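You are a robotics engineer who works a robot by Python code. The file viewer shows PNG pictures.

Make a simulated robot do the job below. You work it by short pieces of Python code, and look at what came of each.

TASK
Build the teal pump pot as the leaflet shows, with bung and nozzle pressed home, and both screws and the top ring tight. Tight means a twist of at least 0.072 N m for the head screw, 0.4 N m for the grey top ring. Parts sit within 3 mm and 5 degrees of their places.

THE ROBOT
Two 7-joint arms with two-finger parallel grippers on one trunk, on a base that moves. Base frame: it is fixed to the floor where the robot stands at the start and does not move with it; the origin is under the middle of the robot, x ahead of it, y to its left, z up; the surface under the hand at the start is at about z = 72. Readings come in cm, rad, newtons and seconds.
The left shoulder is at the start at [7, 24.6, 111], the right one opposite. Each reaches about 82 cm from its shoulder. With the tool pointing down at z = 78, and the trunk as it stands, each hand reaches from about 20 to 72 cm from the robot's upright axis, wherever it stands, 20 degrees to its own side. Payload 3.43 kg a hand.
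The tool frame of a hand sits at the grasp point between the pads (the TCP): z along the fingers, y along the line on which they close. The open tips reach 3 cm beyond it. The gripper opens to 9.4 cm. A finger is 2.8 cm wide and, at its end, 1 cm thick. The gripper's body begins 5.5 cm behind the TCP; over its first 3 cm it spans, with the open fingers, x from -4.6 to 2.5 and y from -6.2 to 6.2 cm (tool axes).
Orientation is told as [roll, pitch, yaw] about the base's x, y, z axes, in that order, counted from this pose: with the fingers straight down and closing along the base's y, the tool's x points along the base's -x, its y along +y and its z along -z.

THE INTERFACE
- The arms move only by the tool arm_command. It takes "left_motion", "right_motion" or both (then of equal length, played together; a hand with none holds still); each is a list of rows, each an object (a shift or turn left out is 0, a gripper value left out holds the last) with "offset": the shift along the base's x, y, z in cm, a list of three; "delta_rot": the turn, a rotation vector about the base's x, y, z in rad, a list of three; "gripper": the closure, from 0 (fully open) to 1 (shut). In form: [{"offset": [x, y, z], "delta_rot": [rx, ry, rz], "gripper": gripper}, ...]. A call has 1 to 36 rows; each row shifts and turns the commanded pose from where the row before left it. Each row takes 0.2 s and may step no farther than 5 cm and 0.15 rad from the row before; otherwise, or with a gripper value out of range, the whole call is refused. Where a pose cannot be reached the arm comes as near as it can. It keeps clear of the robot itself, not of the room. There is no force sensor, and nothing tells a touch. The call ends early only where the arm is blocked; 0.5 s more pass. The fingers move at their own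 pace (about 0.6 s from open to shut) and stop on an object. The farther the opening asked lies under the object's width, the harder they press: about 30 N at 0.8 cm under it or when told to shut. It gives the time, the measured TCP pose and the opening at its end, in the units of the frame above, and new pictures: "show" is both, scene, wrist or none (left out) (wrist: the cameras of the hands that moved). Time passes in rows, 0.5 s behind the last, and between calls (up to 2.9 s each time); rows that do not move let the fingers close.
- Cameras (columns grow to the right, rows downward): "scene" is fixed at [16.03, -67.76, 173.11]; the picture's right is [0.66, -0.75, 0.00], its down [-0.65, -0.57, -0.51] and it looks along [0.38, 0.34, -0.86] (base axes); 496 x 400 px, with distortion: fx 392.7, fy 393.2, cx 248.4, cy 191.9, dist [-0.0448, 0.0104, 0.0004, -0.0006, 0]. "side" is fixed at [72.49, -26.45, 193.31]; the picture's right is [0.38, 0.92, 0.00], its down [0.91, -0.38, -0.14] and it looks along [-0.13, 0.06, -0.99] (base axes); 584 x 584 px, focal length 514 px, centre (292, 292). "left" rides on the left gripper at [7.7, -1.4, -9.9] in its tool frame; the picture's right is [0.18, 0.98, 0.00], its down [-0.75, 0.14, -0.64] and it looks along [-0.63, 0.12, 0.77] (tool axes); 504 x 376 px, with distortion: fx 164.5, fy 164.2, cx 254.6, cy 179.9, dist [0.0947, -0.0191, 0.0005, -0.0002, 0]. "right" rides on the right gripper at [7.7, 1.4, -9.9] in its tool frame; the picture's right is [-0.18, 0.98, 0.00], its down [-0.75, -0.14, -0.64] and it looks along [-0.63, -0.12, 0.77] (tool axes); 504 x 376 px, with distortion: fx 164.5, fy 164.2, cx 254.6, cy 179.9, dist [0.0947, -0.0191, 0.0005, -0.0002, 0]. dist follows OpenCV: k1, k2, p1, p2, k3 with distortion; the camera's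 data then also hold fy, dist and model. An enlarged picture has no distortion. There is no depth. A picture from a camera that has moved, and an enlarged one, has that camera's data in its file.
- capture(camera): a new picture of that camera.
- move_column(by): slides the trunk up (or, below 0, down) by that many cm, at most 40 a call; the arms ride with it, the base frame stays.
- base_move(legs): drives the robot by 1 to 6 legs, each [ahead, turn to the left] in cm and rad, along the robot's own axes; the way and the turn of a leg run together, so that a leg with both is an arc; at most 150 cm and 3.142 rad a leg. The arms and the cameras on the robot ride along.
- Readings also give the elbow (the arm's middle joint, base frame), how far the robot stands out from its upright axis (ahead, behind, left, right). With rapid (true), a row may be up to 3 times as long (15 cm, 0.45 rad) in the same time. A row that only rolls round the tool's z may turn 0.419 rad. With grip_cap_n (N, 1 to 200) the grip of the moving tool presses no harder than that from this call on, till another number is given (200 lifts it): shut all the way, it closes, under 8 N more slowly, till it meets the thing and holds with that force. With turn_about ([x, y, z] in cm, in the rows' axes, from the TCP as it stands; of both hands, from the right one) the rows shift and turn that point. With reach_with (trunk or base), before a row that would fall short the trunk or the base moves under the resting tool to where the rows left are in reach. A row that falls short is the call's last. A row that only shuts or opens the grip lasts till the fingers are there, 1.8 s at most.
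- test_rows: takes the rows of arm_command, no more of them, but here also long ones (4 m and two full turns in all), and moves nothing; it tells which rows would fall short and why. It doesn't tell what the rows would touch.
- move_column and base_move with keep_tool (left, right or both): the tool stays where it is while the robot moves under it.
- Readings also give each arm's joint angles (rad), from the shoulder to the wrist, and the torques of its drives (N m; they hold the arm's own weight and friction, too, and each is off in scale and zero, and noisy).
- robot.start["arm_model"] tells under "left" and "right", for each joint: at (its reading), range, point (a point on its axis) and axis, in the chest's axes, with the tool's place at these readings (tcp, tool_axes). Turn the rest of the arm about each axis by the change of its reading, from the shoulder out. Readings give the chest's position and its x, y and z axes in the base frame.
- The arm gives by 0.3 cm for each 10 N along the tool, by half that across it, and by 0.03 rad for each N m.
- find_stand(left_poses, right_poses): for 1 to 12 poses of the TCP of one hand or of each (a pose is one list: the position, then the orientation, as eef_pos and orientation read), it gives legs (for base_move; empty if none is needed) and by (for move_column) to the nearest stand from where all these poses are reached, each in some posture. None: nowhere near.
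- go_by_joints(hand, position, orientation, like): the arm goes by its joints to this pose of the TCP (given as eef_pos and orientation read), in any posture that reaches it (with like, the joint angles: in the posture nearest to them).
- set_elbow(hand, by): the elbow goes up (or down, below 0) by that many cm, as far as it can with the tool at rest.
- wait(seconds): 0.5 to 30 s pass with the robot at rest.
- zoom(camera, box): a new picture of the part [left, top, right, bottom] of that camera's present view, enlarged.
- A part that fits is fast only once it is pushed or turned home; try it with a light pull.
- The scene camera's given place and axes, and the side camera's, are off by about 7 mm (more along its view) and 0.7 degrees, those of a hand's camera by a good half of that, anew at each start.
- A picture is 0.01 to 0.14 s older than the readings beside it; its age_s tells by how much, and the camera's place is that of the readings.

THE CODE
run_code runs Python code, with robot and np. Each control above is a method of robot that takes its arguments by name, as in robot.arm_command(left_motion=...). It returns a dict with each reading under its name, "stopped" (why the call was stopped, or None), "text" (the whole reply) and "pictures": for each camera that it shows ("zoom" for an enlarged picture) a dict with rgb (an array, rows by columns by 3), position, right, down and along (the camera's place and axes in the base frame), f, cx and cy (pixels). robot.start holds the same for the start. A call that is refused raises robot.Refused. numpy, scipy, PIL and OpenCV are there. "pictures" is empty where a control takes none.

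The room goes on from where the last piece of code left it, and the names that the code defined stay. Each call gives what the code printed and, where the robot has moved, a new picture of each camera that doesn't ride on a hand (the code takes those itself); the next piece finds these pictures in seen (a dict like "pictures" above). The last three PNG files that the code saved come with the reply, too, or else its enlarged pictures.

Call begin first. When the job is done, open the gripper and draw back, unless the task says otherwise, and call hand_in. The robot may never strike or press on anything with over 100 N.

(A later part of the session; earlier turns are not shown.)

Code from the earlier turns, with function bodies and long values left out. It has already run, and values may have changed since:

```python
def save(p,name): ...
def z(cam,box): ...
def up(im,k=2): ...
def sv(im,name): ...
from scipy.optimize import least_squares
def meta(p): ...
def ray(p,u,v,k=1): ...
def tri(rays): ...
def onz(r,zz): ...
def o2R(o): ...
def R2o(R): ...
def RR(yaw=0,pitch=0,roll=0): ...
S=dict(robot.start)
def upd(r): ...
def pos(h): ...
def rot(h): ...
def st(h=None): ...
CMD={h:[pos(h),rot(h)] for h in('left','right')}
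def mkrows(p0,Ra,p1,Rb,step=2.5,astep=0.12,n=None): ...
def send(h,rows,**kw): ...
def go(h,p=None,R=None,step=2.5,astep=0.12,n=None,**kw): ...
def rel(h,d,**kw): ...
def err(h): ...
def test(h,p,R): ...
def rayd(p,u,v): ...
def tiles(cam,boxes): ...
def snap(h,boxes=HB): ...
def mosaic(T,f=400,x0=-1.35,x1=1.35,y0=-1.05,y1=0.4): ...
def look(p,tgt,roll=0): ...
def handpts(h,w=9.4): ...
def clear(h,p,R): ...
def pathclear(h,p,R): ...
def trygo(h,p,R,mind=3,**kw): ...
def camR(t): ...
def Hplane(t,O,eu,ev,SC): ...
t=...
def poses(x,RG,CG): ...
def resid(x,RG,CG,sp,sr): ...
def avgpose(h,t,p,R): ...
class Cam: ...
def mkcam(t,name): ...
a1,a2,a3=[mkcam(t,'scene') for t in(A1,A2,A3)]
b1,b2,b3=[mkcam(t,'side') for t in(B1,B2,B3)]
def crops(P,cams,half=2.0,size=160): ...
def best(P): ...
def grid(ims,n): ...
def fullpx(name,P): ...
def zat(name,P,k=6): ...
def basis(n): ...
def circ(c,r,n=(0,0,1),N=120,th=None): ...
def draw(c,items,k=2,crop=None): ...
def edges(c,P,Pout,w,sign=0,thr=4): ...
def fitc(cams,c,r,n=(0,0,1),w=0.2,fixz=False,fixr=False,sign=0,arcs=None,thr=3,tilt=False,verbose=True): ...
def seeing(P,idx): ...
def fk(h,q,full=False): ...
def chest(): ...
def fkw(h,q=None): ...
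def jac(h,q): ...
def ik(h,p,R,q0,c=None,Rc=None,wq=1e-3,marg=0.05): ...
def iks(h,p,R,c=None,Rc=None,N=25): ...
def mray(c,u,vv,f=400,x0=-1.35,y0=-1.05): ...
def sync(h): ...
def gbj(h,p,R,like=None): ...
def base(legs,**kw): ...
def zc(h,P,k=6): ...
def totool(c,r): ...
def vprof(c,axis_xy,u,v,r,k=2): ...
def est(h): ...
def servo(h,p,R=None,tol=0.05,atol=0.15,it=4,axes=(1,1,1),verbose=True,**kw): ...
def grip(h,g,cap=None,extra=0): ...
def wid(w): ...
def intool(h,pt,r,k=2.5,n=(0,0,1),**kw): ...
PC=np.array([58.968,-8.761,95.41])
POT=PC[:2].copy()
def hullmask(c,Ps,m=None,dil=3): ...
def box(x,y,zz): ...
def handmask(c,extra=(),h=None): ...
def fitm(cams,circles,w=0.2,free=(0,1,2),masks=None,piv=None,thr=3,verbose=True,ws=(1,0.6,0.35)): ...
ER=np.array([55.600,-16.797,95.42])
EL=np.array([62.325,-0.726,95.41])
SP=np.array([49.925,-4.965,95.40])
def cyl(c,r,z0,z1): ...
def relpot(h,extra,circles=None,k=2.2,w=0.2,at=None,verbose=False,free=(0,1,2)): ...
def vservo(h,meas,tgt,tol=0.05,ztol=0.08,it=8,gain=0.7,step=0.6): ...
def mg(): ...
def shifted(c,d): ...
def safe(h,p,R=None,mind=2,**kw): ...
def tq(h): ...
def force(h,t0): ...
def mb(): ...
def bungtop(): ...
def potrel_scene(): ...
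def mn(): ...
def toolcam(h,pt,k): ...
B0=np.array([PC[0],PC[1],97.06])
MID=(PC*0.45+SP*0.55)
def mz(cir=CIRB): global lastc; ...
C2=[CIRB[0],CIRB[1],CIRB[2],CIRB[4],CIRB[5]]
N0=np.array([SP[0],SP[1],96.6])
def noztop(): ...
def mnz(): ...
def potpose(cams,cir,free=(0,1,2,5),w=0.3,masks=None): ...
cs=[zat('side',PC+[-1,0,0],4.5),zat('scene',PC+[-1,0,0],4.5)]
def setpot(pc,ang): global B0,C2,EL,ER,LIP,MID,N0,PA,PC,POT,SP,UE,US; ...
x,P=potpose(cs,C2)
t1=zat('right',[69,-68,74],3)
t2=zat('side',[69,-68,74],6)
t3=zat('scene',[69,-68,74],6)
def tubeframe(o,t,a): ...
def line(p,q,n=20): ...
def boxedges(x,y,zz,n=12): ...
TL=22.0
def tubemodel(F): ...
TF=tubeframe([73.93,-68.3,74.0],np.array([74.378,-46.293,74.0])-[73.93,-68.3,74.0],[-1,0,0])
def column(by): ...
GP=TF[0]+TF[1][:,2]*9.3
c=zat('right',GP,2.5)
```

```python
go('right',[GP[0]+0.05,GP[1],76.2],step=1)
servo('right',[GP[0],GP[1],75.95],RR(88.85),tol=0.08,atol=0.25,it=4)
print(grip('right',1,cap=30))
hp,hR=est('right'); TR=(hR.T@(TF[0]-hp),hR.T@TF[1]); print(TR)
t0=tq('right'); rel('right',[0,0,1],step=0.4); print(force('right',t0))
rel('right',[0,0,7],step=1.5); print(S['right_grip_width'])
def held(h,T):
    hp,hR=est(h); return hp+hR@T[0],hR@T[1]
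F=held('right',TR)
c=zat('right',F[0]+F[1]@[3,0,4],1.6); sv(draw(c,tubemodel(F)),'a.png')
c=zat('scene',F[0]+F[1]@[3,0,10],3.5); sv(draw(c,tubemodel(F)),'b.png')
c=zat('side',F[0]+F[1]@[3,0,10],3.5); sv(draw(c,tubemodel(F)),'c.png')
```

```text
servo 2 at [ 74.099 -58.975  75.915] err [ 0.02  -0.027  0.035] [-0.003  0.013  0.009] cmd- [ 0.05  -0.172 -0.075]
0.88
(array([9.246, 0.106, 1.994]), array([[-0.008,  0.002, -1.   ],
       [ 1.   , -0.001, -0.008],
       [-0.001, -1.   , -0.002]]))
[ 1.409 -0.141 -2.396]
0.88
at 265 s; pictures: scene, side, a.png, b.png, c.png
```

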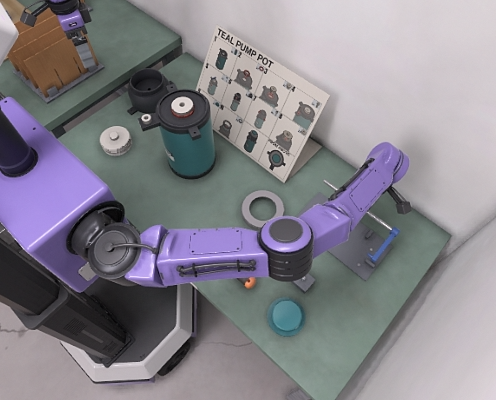

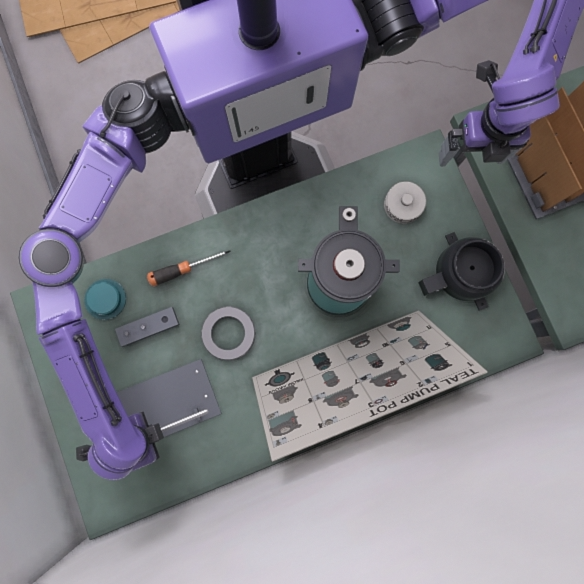

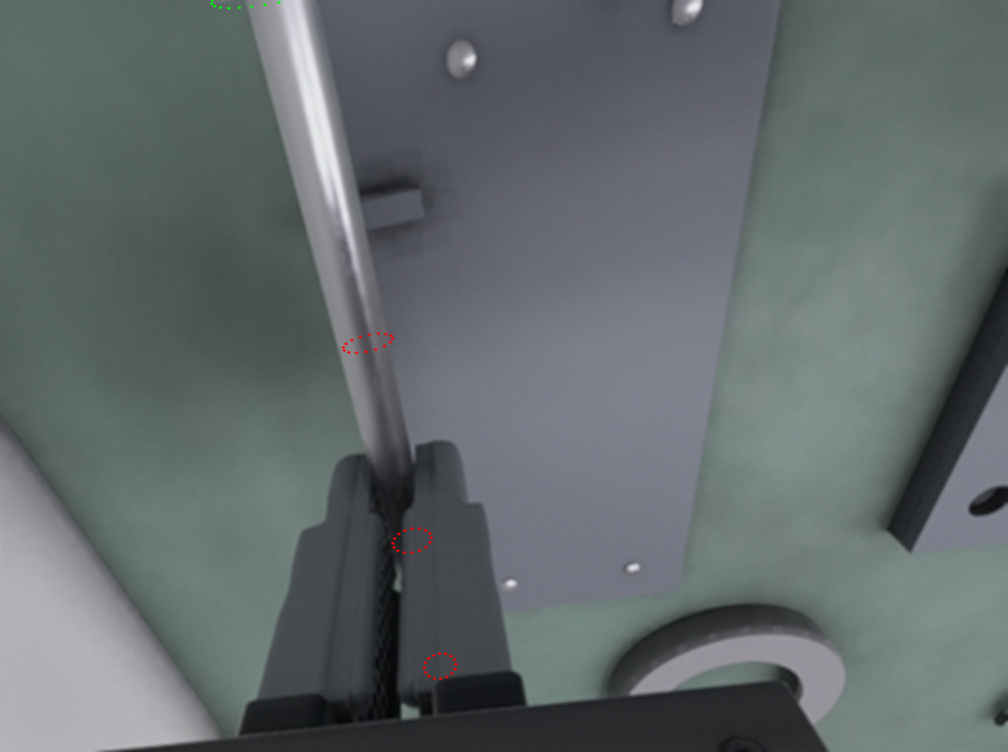

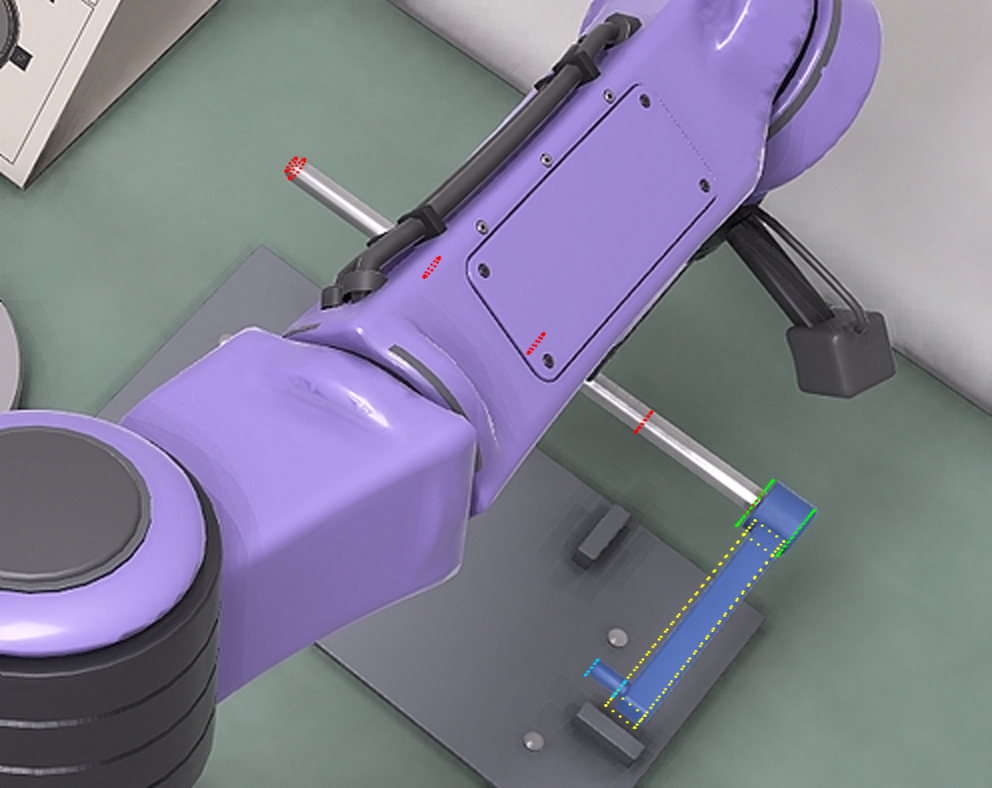

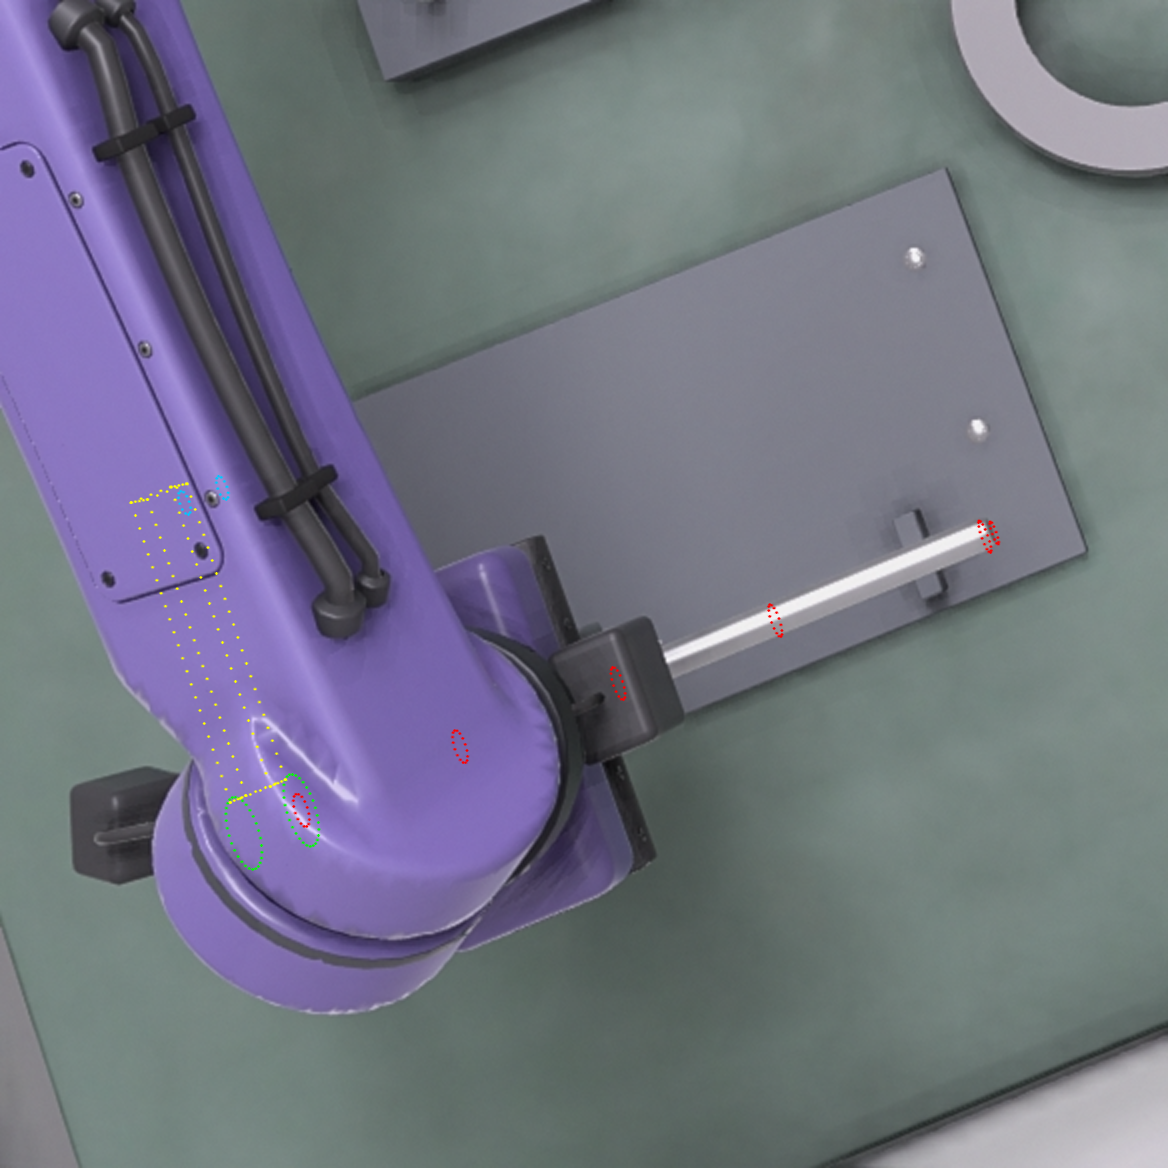

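```python
safe('right',[58,-50,92],RR(88.85),step=2.5)
column(14)
def seq(h,way,step=4,astep=0.14):
    p,R=CMD[h]; rows=[]
    for p1,R1 in way:
        rows+=mkrows(p,R,np.array(p1,float),R1,step,astep); p,R=np.array(p1,float),R1
    return rows
def testseq(h,way):
    p,R=CMD[h]; rows=[]
    for p1,R1 in way:
        rows+=mkrows(p,R,np.array(p1,float),R1,15,0.45); p,R=np.array(p1,float),R1
    return robot.test_rows(**{h+'_motion':rows})['text']
def Rhor(head,up=1):
    a=np.radians(head); zz=np.array([np.cos(a),np.sin(a),0]); xx=np.array([0,0,float(up)]); return np.array([xx,np.cross(zz,xx),zz]).T
st()
print(testseq('right',[([56,-48,102],RR(0)),([56,-48,102],RR(-100)),([54,-34,98],Rhor(75))]))
print(testseq('right',[([56,-48,102],RR(170)),([56,-48,102],RR(255)),([54,-34,98],Rhor(75))]))
for m,q,e in iks('right',[52,-31,98],Rhor(75))[:6]: print(round(m,2),q,e)
print('left')
for yaw in(-15,157):
  for p in([55,-30,109],[56.4,-7.7,124],[56.4,-7.7,100.5]):
    print(yaw,p); 
    for m,q,e in iks('left',p,RR(yaw),N=15)[:3]: print('  ',round(m,2),q,e)
```

```text
None [14.67, -10.16, 119.85]
left [ 50.41  18.02 120.49] [  0.     0.23 -19.88] w 9.41 q [ 2.962  1.159  0.705  2.147 -0.197 -2.154  1.216] tq [ 6.51 -7.96  6.61 -5.29  0.01  0.1  -0.01] elb [26.31, 40.1, 132.62]
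right [ 58.07 -49.79 106.23] [ 0.11  0.29 89.32] w 0.88 q [ 2.234  1.443  1.025  1.962 -0.785 -2.023 -0.384] tq [ 9.21 -6.72  8.2  -1.32 -0.06  0.01 -0.08] elb [27.28, -63.37, 122.31]
every row is in reach
right hand would fall short: row 8, 9, 10, 11, 12 (row 8: joint 7 at its end (1 is at the shoulder); short by 0.0 cm and 0.244 rad; another posture of the arm reaches the last pose; with reach_with the robot looks for a place from which the rows are in reach)
0.42 [ 0.483  1.563  1.949  2.094  0.488 -0.996  0.996] [ 24.015 -63.702 117.744]
0.42 [ 0.768  1.564  1.664  2.094  0.491 -0.996  0.994] [ 24.053 -63.702 117.788]
0.42 [ 1.017  1.564  1.414  2.094  0.493 -0.997  0.992] [ 24.084 -63.702 117.823]
0.42 [ 1.694  1.561  0.734  2.094  0.503 -0.998  0.985] [ 24.199 -63.701 117.957]
0.42 [ 2.233  1.535  0.182  2.094  0.543 -1.006  0.956] [ 24.698 -63.685 118.526]
0.42 [ 2.352  1.436  0.02   2.094  0.688 -1.041  0.859] [ 26.57  -63.45  120.545]
left
-15 [55, -30, 109]
   0.09 [ 1.833 -0.316  1.546  1.111 -0.673 -1.933  1.791] [ 47.366   2.669 126.684]
   0.08 [ 1.861 -0.317  1.516  1.111 -0.648 -1.902  1.769] [ 47.181   2.644 127.305]
   0.08 [ 1.903 -0.32   1.471  1.111 -0.609 -1.856  1.735] [ 46.862   2.573 128.22 ]
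-15 [56.4, -7.7, 124]
   0.52 [ 2.027  0.385  1.721  1.627 -0.242 -2.346  1.95 ] [ 46.547  22.649 132.553]
   0.43 [ 2.54   0.313  1.131  1.627 -0.092 -1.834  1.388] [ 38.754  20.86  142.533]
   0.13 [ 2.311  0.382  1.397  1.627  1.578  2.032 -2.869] [ 42.653  22.57  138.325]
-15 [56.4, -7.7, 100.5]
   0.61 [ 2.246  0.239  0.904  1.902 -0.679 -1.168  1.318] [ 45.198  19.099 136.342]
   0.61 [ 1.759  0.454  1.377  1.902 -0.93  -1.695  1.675] [ 48.583  24.585 124.382]
   0.61 [ 1.656  0.467  1.477  1.902 -0.952 -1.805  1.732] [ 48.763  24.907 121.892]
157 [55, -30, 109]
   0.09 [ 1.797 -0.316  1.586  1.112 -0.705 -1.975 -1.461] [ 47.577   2.679 125.854]
   0.09 [ 1.793 -0.316  1.589  1.112  1.132  1.979  0.382] [ 47.593   2.676 125.775]
   0.08 [ 1.872 -0.318  1.504  1.112 -0.638 -1.889 -1.521] [ 47.103   2.636 127.554]
157 [56.4, -7.7, 124]
   0.35 [ 2.621  0.272  1.036  1.628 -0.033 -1.772 -1.984] [ 37.186  19.827 143.887]
   0.2 [ 2.765  0.172  0.862  1.628  0.109 -1.677 -2.161] [ 34.095  17.22  146.027]
   0.15 [ 1.817  0.33   1.964  1.628  0.701  2.708 -0.148] [ 48.811  21.287 127.845]
157 [56.4, -7.7, 100.5]
   0.61 [ 2.033  0.369  1.11   1.902 -0.83  -1.403 -1.778] [ 47.284  22.455 131.13 ]
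   0.61 [ 2.26   0.229  0.891  1.902 -0.665 -1.153 -1.978] [ 45.019  18.82  136.669]
   0.61 [ 1.431  0.464  1.698  1.902 -0.976 -2.058 -1.425] [ 48.653  24.829 116.421]
at 270 s; pictures: scene, side
```

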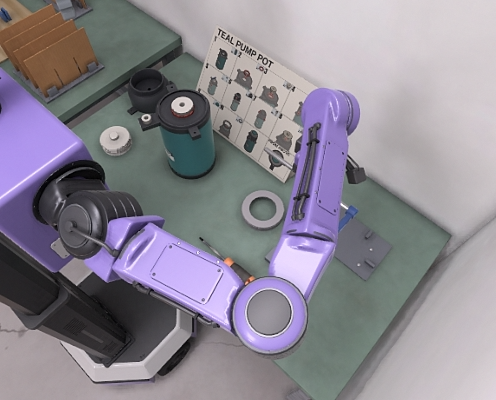

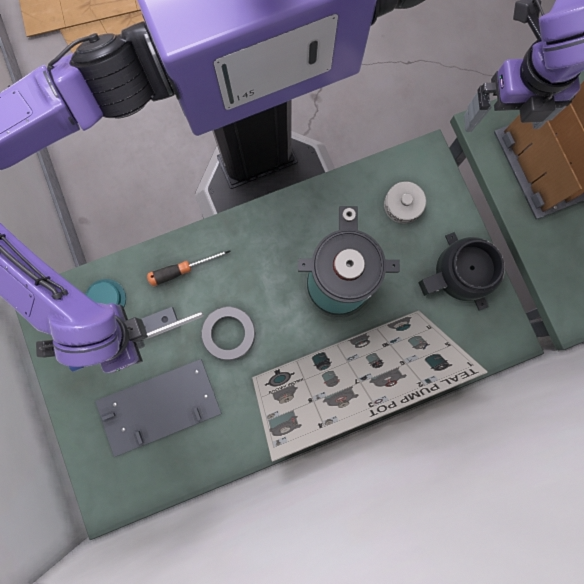

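```python
way=[([56,-48,106],RR(0)),([56,-48,106],RR(-100)),([52,-36,104],Rhor(75))]
print(testseq('right',way))
send('right',seq('right',way,3,0.14))
st('right')
pr=np.array([48,-21,112])-Rhor(75)@TR[0]
safe('right',pr,Rhor(75),step=2)
servo('right',pr,Rhor(75),tol=0.2,atol=0.2,it=3)
F=held('right',TR); print(F)
c=zat('right',F[0]+F[1]@[3,0,2],1.8); sv(draw(c,tubemodel(F)),'a.png')
c=zat('scene',F[0]+F[1]@[3,0,10],3); sv(draw(c,tubemodel(F)),'b.png')
c=zat('side',F[0]+F[1]@[4,0,2],5); sv(draw(c,tubemodel(F)),'c.png')
```

```text
every row is in reach
right [ 51.99 -36.22 104.02] [  -5.84   89.73 -110.92] w 0.88 q [ 2.543  2.295  0.435  2.119 -0.291 -1.365  2.035] tq [ 3.14 -7.57  6.07  4.19  1.03  0.56 -0.07] elb [13.46, -57.4, 103.42]
servo 3 at [ 47.364 -23.069 102.674] err [0.019 0.171 0.08 ] [-0.08   0.169  0.115] cmd- [0.141 0.329 0.096]
(array([ 47.958, -21.185, 111.924]), array([[ 0.965, -0.262, -0.005],
       [-0.262, -0.965,  0.001],
       [-0.005,  0.   , -1.   ]]))
at 284 s; pictures: scene, side, a.png, b.png, c.png
```

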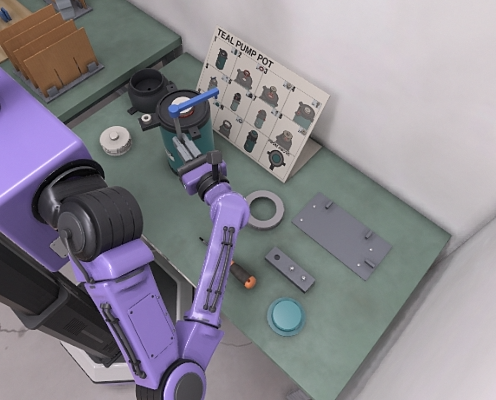

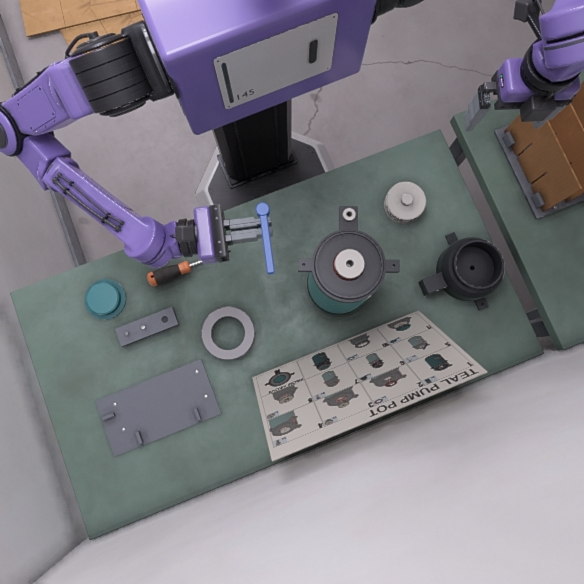

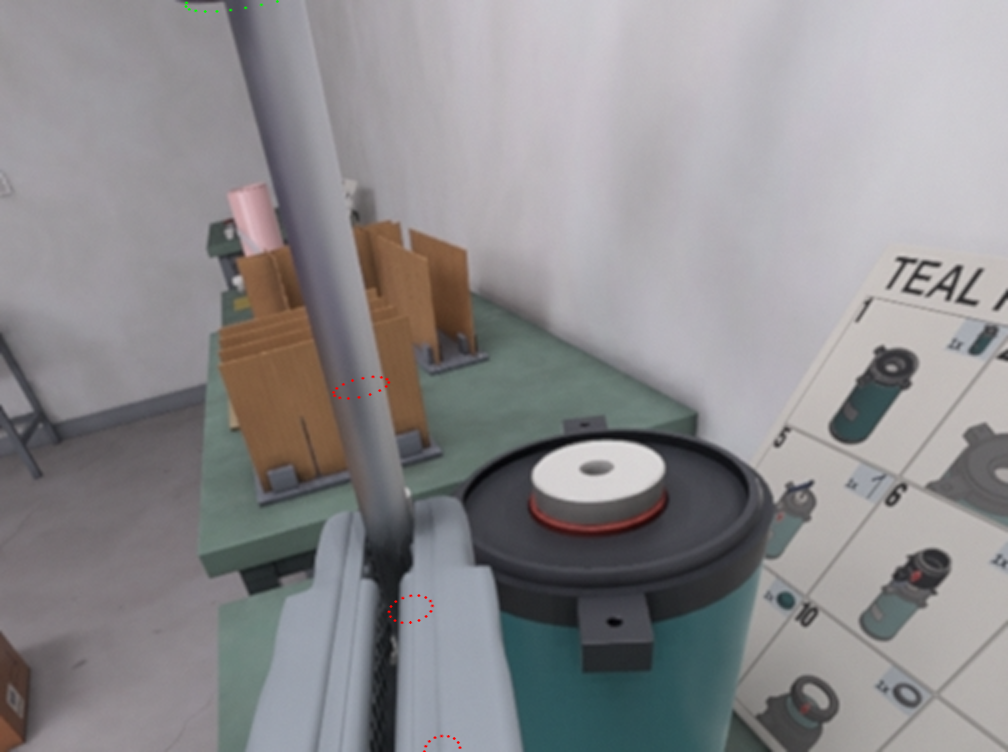

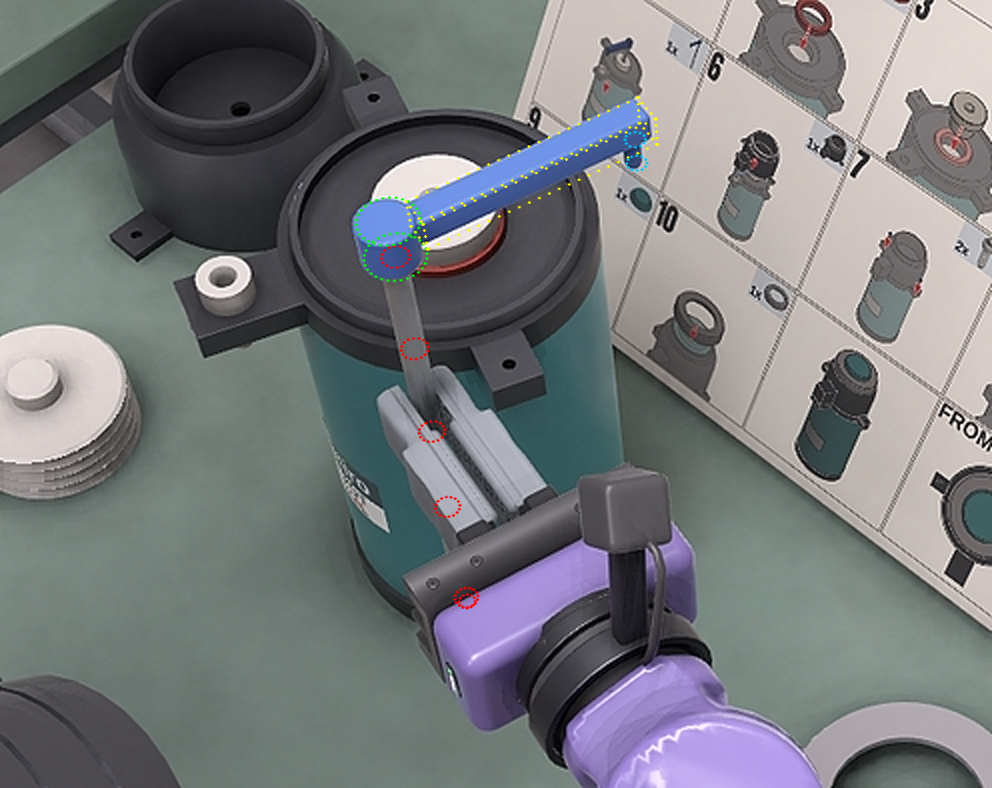

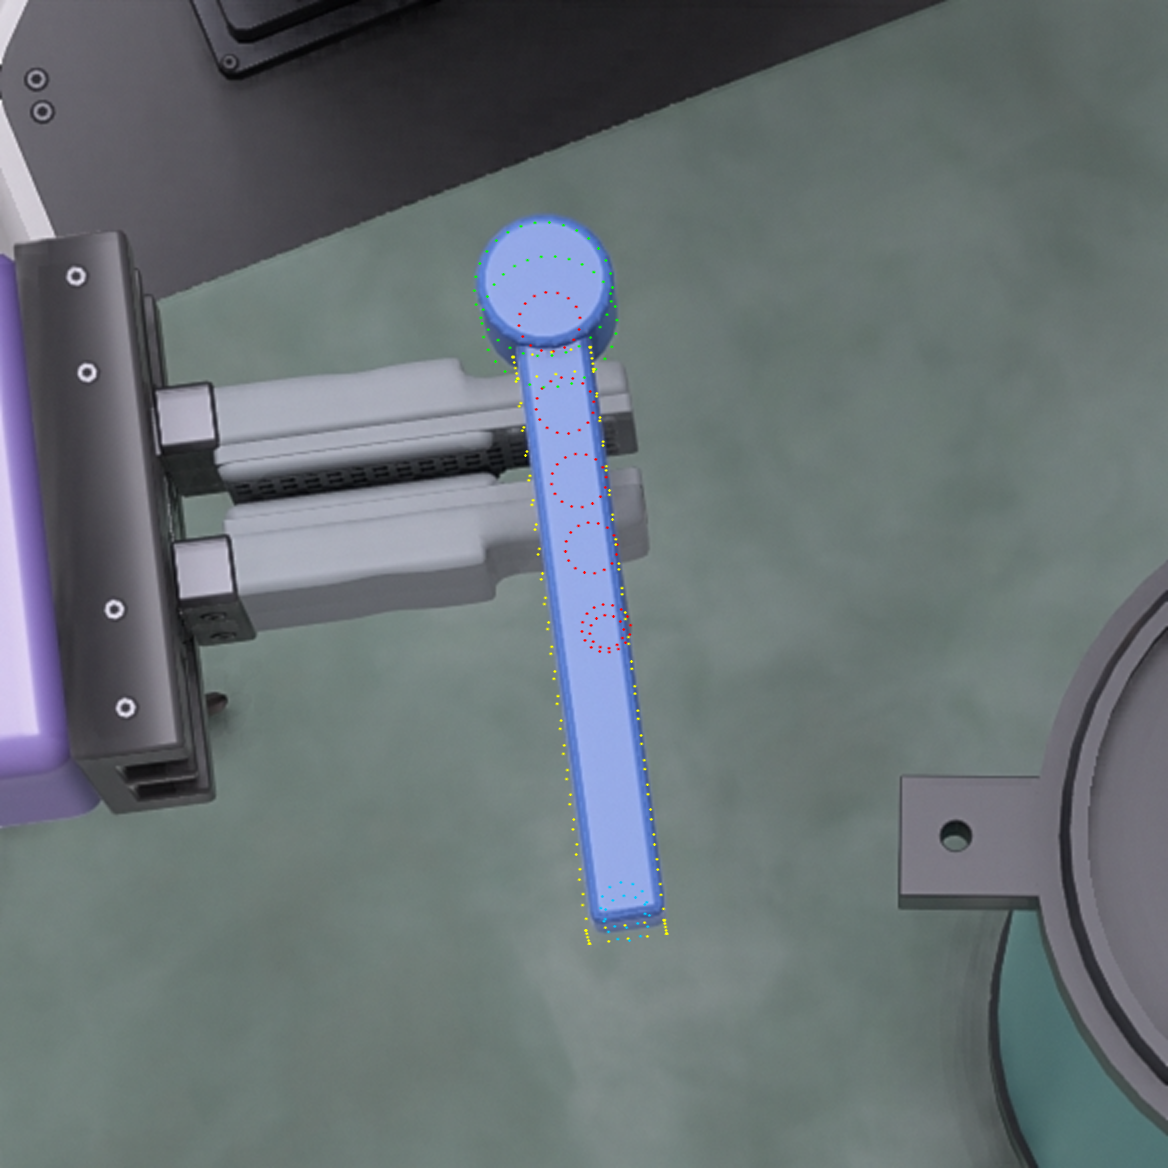

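```python
TR=(np.array([9.246,0.0,1.994]),np.array([[0,0.002,-1],[1,0,0],[0,-1,-0.002]]))
F=held('right',TR); print(F)
TLnom=(np.array([2.9,0,3.36]),np.array([[-1,0,0],[0,-1,0],[0,0,1.]]))
def handfor(F,T):
    R=F[1]@T[1].T; return F[0]-R@T[0],R
pl_,Rl=handfor(F,TLnom); print(pl_,np.degrees(R2o(Rl)))
grip('left',wid(4.0))
q,e=ik('left',[52,0,124],RR(-15),np.array([2.0,0.3,1.5,1.6,-0.5,-2.0,1.8])); print(q,e)
print(testseq('left',[([52,0,124],RR(-15)),(pl_+[0,0,6],Rl),(pl_,Rl)]))
safe('left',[52,0,124],RR(-15),step=3)
safe('left',pl_+[0,0,5],Rl,step=2.5); st()
F=held('right',TR)
c=zat('left',F[0]+F[1]@[2,0,0],3); sv(draw(c,tubemodel(F)),'a.png')
x,P=fitm([c],[(F[0]+F[1]@[0,0,-1.8],0.98)],w=0.3,free=(0,1))
```

```text
(array([ 47.856, -21.157, 111.924]), array([[ 0.965, -0.261,  0.002],
       [-0.261, -0.965, -0.001],
       [ 0.002, -0.   , -1.   ]]))
[ 50.648 -21.911 115.291] [  0.006  -0.142 -15.115]
[ 2.211  0.687  1.579  1.923 -0.165 -2.219  1.83 ] 8.517566604325963e-06
every row is in reach
left [ 50.75 -21.81 120.72] [ -0.23  -0.06 -15.13] w 3.96 q [ 2.468 -0.056  1.276  1.466 -0.108 -1.712  1.566] tq [ 9.24  5.69  5.1  -6.67 -0.18  0.29 -0.04] elb [39.73, 10.28, 141.97]
right [ 47.33 -22.94 102.72] [133.38  89.84  28.25] w 0.88 q [ 2.499  2.314  0.124  2.421 -0.667 -0.916  1.897] tq [ 2.32 -4.3   4.35  6.03  0.71  0.39 -0.05] elb [12.23, -56.25, 102.83]
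fitm d [ 0.01  -0.008  0.   ] deg [0. 0. 0.] n [34] med px 1.11
at 289 s; pictures: scene, side, a.png
```

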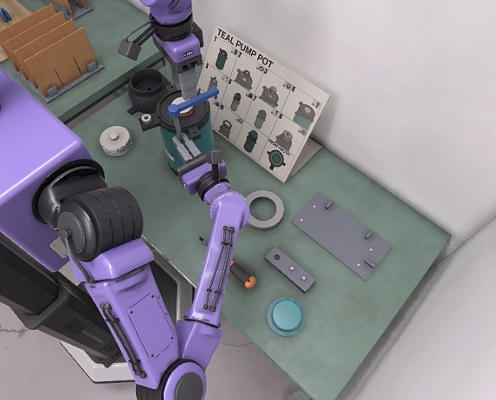

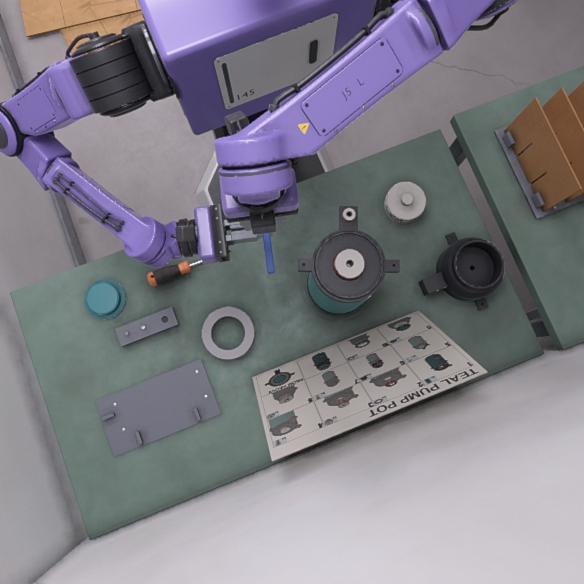

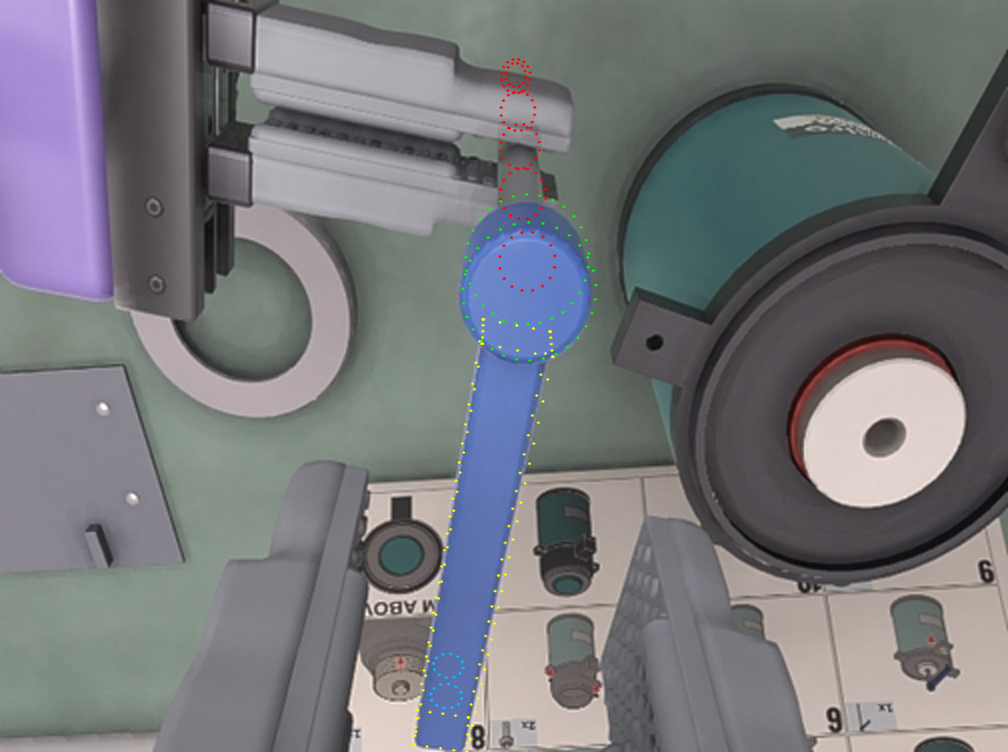

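```python
F=held('right',TR); pl_,Rl=handfor(F,TLnom)
go('left',pl_+[0,0,0.1],Rl,step=1)
servo('left',pl_,Rl,tol=0.08,atol=0.2,it=5)
F=held('right',TR); hp,hR=est('left'); print('rel',hR.T@(F[0]-hp),hR.T@F[1])
c=zat('left',F[0]+F[1]@[2,0,0],3); sv(draw(c,tubemodel(F)),'a.png')
c=zat('scene',F[0]+F[1]@[3,0,2],6); sv(draw(c,tubemodel(F)),'b.png')
```

```text
servo 5 at [ 50.555 -21.87  115.153] err [0.063 0.096 0.119] [ 0.194 -0.246 -0.333] cmd- [-0.012 -0.237 -0.242]
rel [2.79  0.096 3.241] [[-1.     0.006 -0.003]
 [-0.006 -1.     0.005]
 [-0.003  0.005  1.   ]]
at 294 s; pictures: scene, side, a.png, b.png
```

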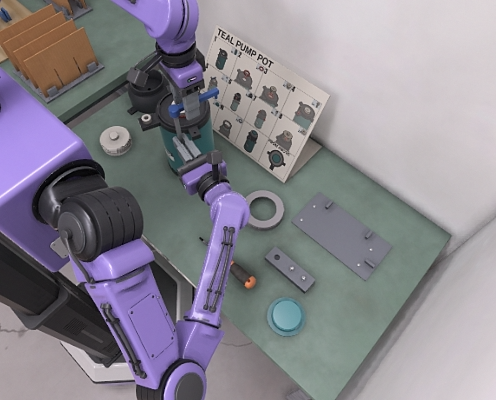

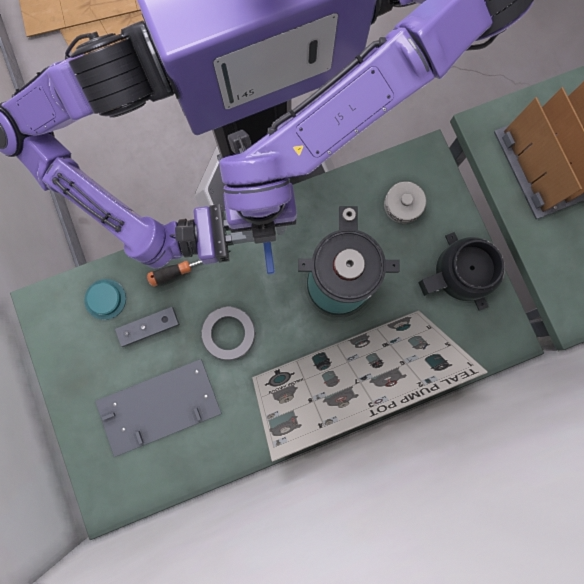

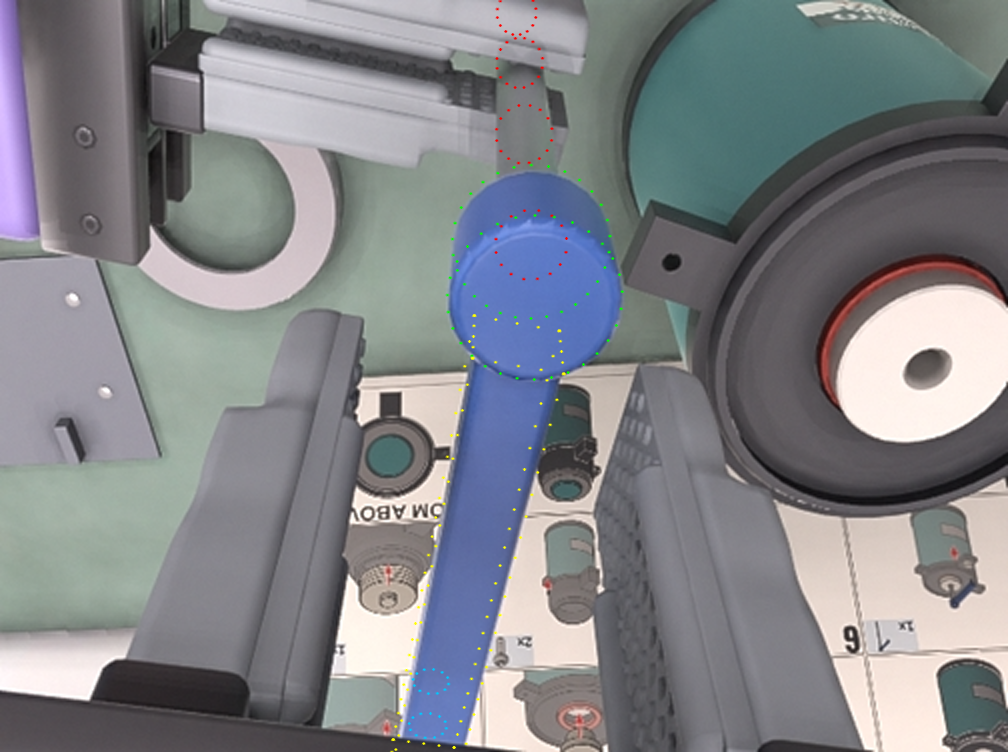

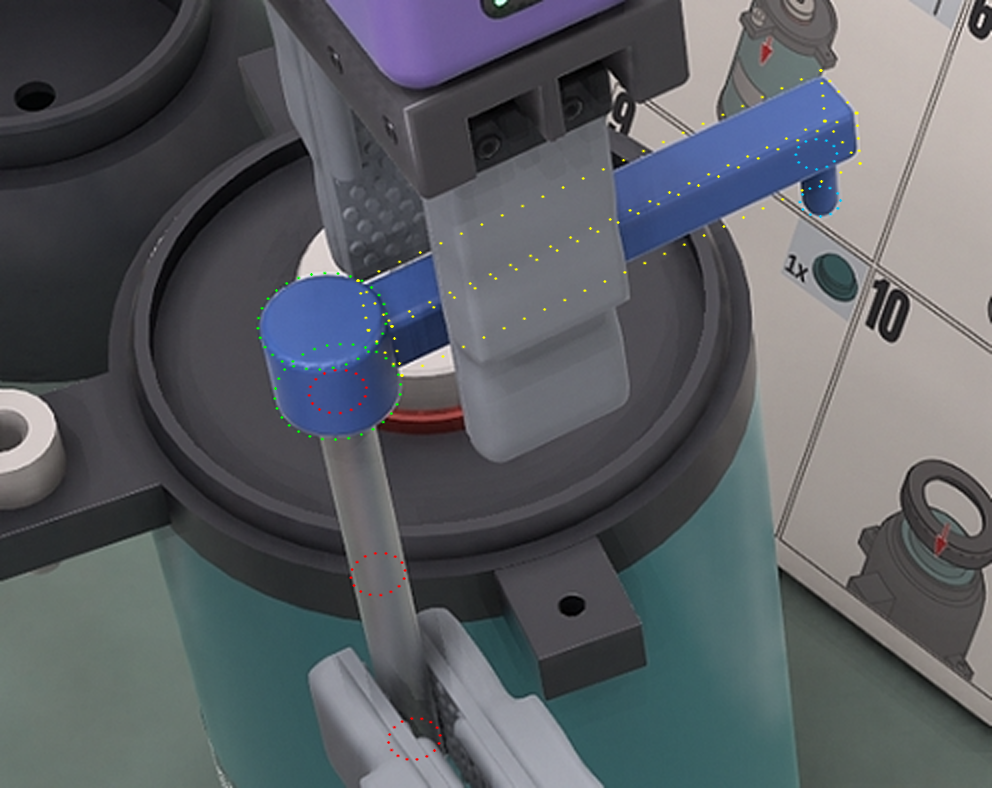

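```python
w=grip('left',1,cap=35); print(w)
assert 0.8<w<1.4
F=held('right',TR); hp,hR=est('left'); TLh=(hR.T@(F[0]-hp),hR.T@F[1]); print(TLh)
grip('right',wid(6))
rel('right',-Rhor(75)[:,2]*9,step=2)
st()
TLh=(np.array([2.8,0,3.24]),np.array([[-1,0,-0.003],[0,-1,0],[-0.003,0,1.]]))
F=held('left',TLh)
cr=zat('right',F[0]+F[1]@[0,0,11],1.5); sv(draw(cr,tubemodel(F)),'a.png')
cl=zat('left',F[0]+F[1]@[0,0,8],5); sv(draw(cl,tubemodel(F)),'b.png')
cs=zat('scene',F[0]+F[1]@[2,0,11],4); sv(draw(cs,tubemodel(F)),'c.png')
```

```text
1.11
(array([2.846, 0.052, 3.155]), array([[-1.   , -0.003, -0.002],
       [ 0.003, -1.   ,  0.003],
       [-0.002,  0.003,  1.   ]]))
left [ 50.56 -22.14 115.16] [ -0.23  -0.06 -14.9 ] w 1.11 q [ 2.398 -0.063  1.241  1.566 -0.244 -1.553  1.557] tq [10.1   5.18  5.34 -6.93 -0.1   0.24  0.02] elb [41.82, 10.18, 140.62]
right [ 45.24 -31.54 102.78] [142.78  89.84  37.64] w 6.02 q [ 2.175  2.32   0.52   2.358 -0.3   -1.204  1.798] tq [ 1.13 -5.19  4.81  4.51  0.87  0.16 -0.06] elb [7.88, -57.03, 107.6]
at 297 s; pictures: scene, side, a.png, b.png, c.png
```

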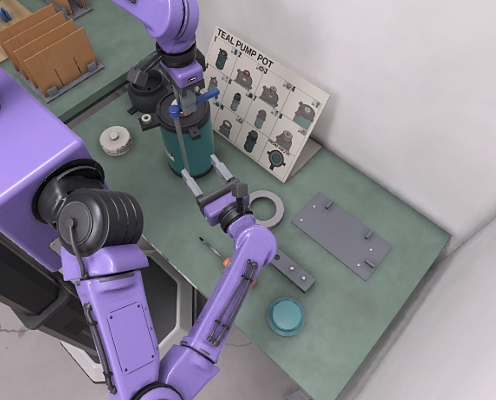

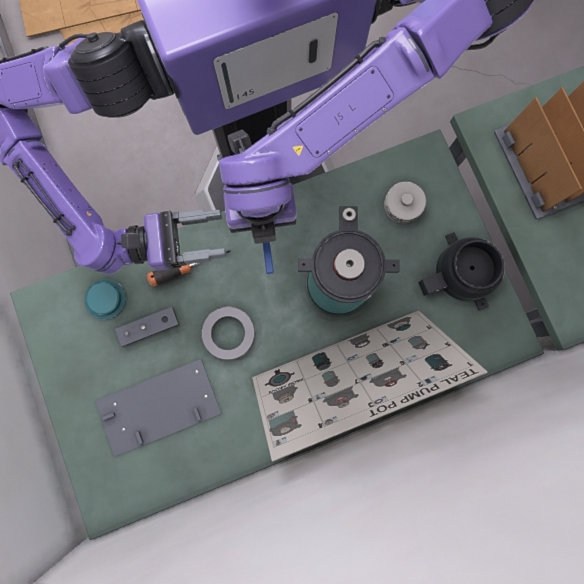

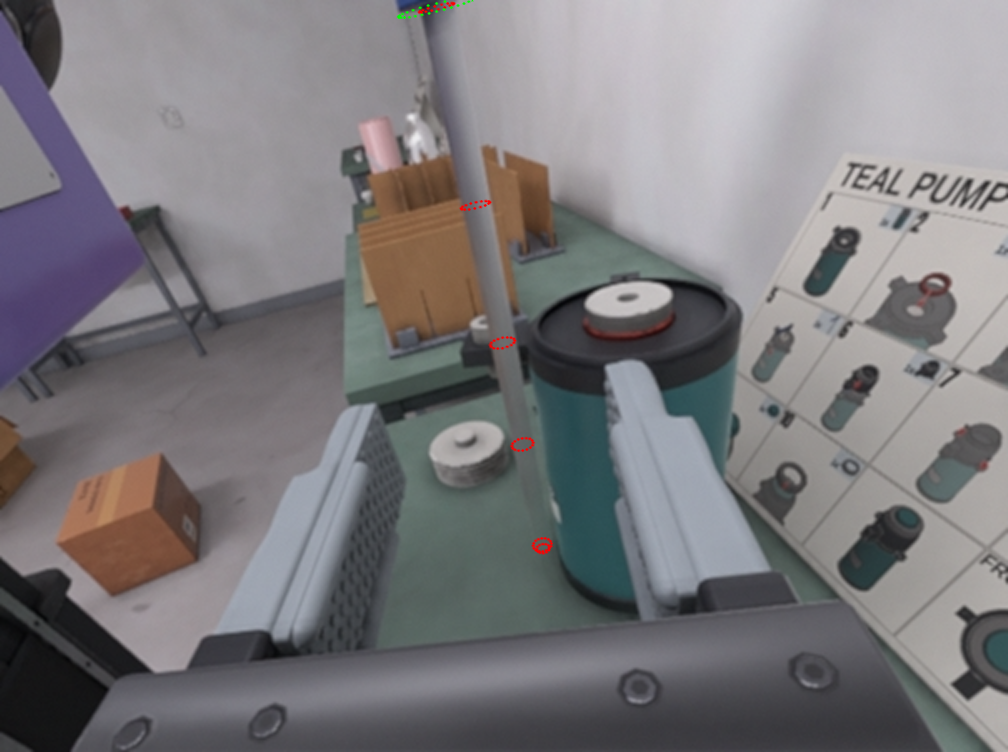

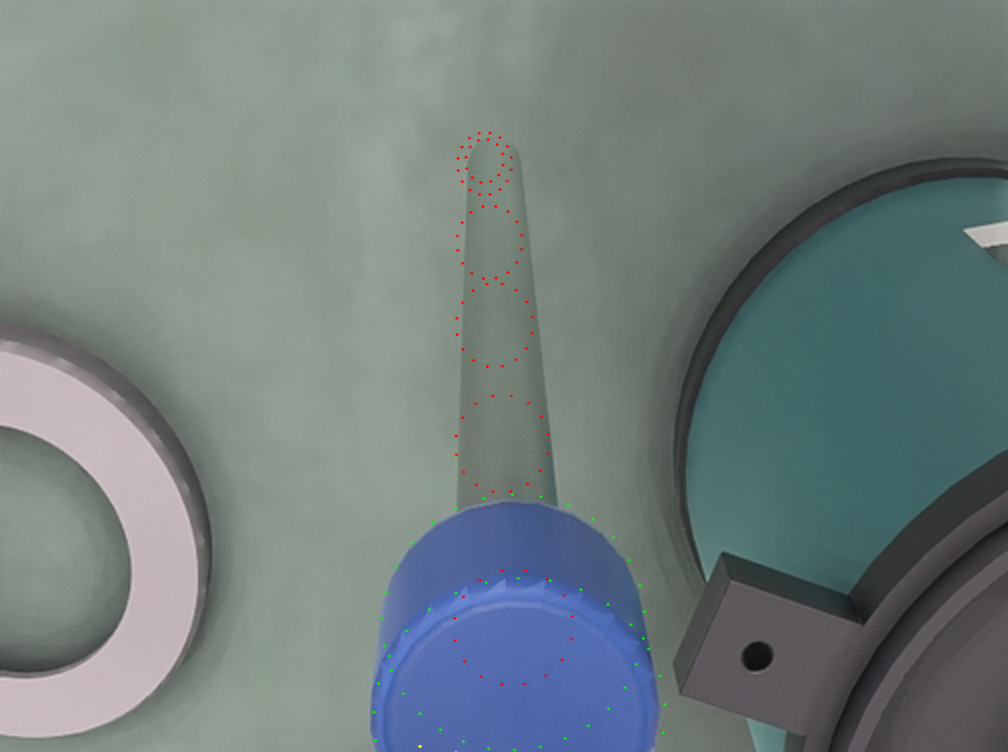

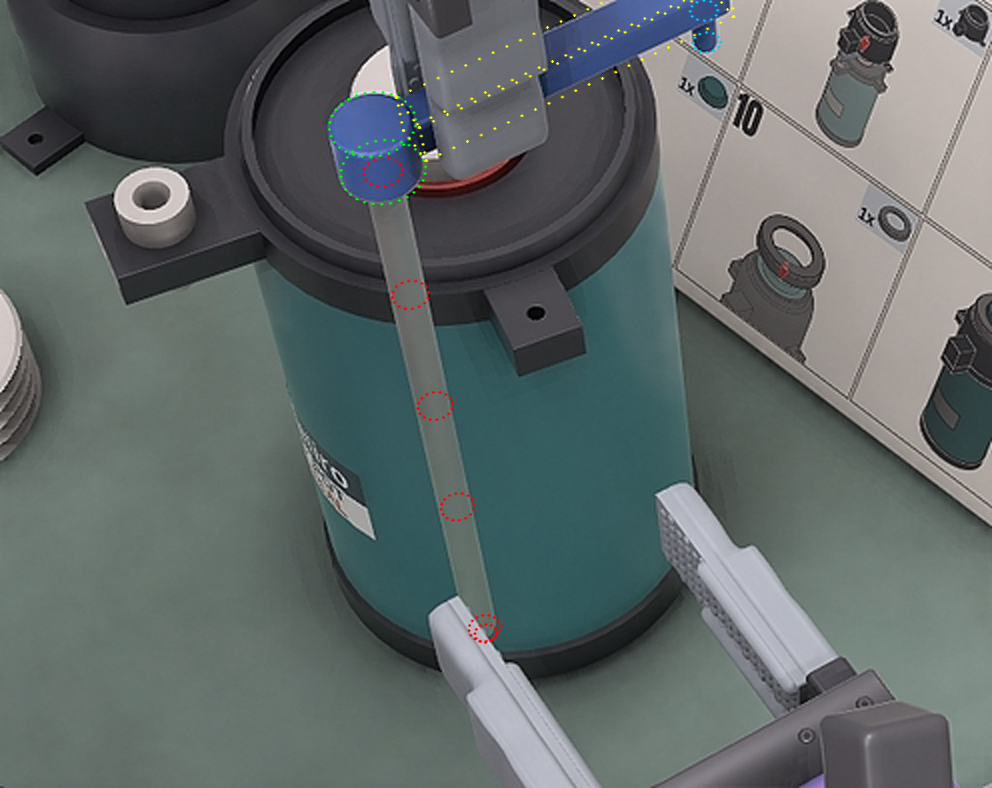

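```python
def fitcyl(cams,p0,p1,r,w=0.2,srs=None,masks=None,thr=2,verbose=True,fitr=False,tilt=True,N=40):
    p0=np.array(p0,float);p1=np.array(p1,float); d0=(p1-p0)/np.linalg.norm(p1-p0); a,b=basis(d0); x=np.zeros(5)
    def ends(x): return p0+x[0]*a+x[1]*b, p1+(x[2]*a+x[3]*b if tilt else x[0]*a+x[1]*b)
    def sil(cm,x,sg,sr,dr=0):
        q0,q1=ends(x); d=(q1-q0)/np.linalg.norm(q1-q0); v=cm.C-q0; v=v-d*(v@d); L=np.linalg.norm(v); v/=L; rr=r+x[4]+dr
        off=rr*(v*rr/L+sg*np.cross(d,v)*np.sqrt(1-(rr/L)**2)); s=np.linspace(sr[0],sr[1],N); return q0+np.outer(s,q1-q0)+off
    for k in(1,0.6,0.35):
        E=[]
        for i,cm in enumerate(cams):
            sr=(0,1) if srs is None else srs[i]
            for sg in(1,-1):
                P=sil(cm,x,sg,sr); U,Nn,ok=edges(cm,P,sil(cm,x,sg,sr,0.05),max(1.5,w*k*cm.f/cm.depth(P.mean(0))),0,thr); ok[0]=ok[-1]=False
                if masks is not None and masks[i] is not None:
                    H,W=masks[i].shape; ok&=masks[i][np.clip(U[:,1].round().astype(int),0,H-1),np.clip(U[:,0].round().astype(int),0,W-1)]==0
                E.append((cm,sg,sr,U,Nn,ok))
        def f(x): return np.concatenate([((cm.proj(sil(cm,x,sg,sr))-U)*Nn).sum(1)[ok] for cm,sg,sr,U,Nn,ok in E]+[x[:4]*0.3,[x[4]*(0.3 if fitr else 1e3)]])
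        s=least_squares(f,x,loss='cauchy',f_scale=0.5); x=s.x
    q0,q1=ends(x)
    if verbose: print('cyl',q0,q1,'r %.3f'%(r+x[4]),'n',[int(e[5].sum()) for e in E],'med %.2f'%np.median(abs(s.fun)))
    return q0,q1,r+x[4]
TLh=(np.array([2.78,0.03,3.2]),np.array([[-1,0,-0.003],[0,-1,0.006],[-0.003,0.006,1.]])); u_,s_,vt_=np.linalg.svd(TLh[1]); TLh=(TLh[0],u_@vt_)
def tubeat(xy,zh,head): return tubeframe([xy[0],xy[1],zh],[0,0,-1],[np.cos(np.radians(head)),np.sin(np.radians(head)),0])
way=[handfor(tubeat([48,-21],122,-15),TLh),handfor(tubeat([53,-14],122,30),TLh),handfor(tubeat(PC,122,95),TLh),handfor(tubeat(PC,122,PA),TLh),handfor(tubeat(PC,120.3,PA),TLh)]
t=testseq('left',way); print(t); assert 'every row' in t
send('left',seq('left',way,2,0.12)); st('left')
safe('right',[50,-27,100.5],Rhor(70),step=2)
F=held('left',TLh); print(F)
cr=zat('right',B0+[0,0,5],3); sv(draw(cr,tubemodel(F)+[circ(B0,0.745,N=20)]),'a.png')
cl=zat('left',B0,6); sv(draw(cl,tubemodel(F)+[circ(B0,0.745,N=20)]),'b.png')
cs=zat('scene',B0+[0,0,8],5); sv(draw(cs,tubemodel(F)+[circ(B0,0.745,N=20)]),'c.png')
```

```text
left hand would fall short: row 7, 8, 9, 10 (row 7: joint 1, 7 at its end (1 is at the shoulder); short by 0.2 cm and 0.052 rad; another posture of the arm reaches the last pose; with reach_with the robot looks for a place from which the rows are in reach)
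Traceback (most recent call last):
  File "code57", line 24, in <module>
    t=testseq('left',way); print(t); assert 'every row' in t
                                            ^^^^^^^^^^^^^^^^
AssertionError
at 297 s; pictures: scene, side
```

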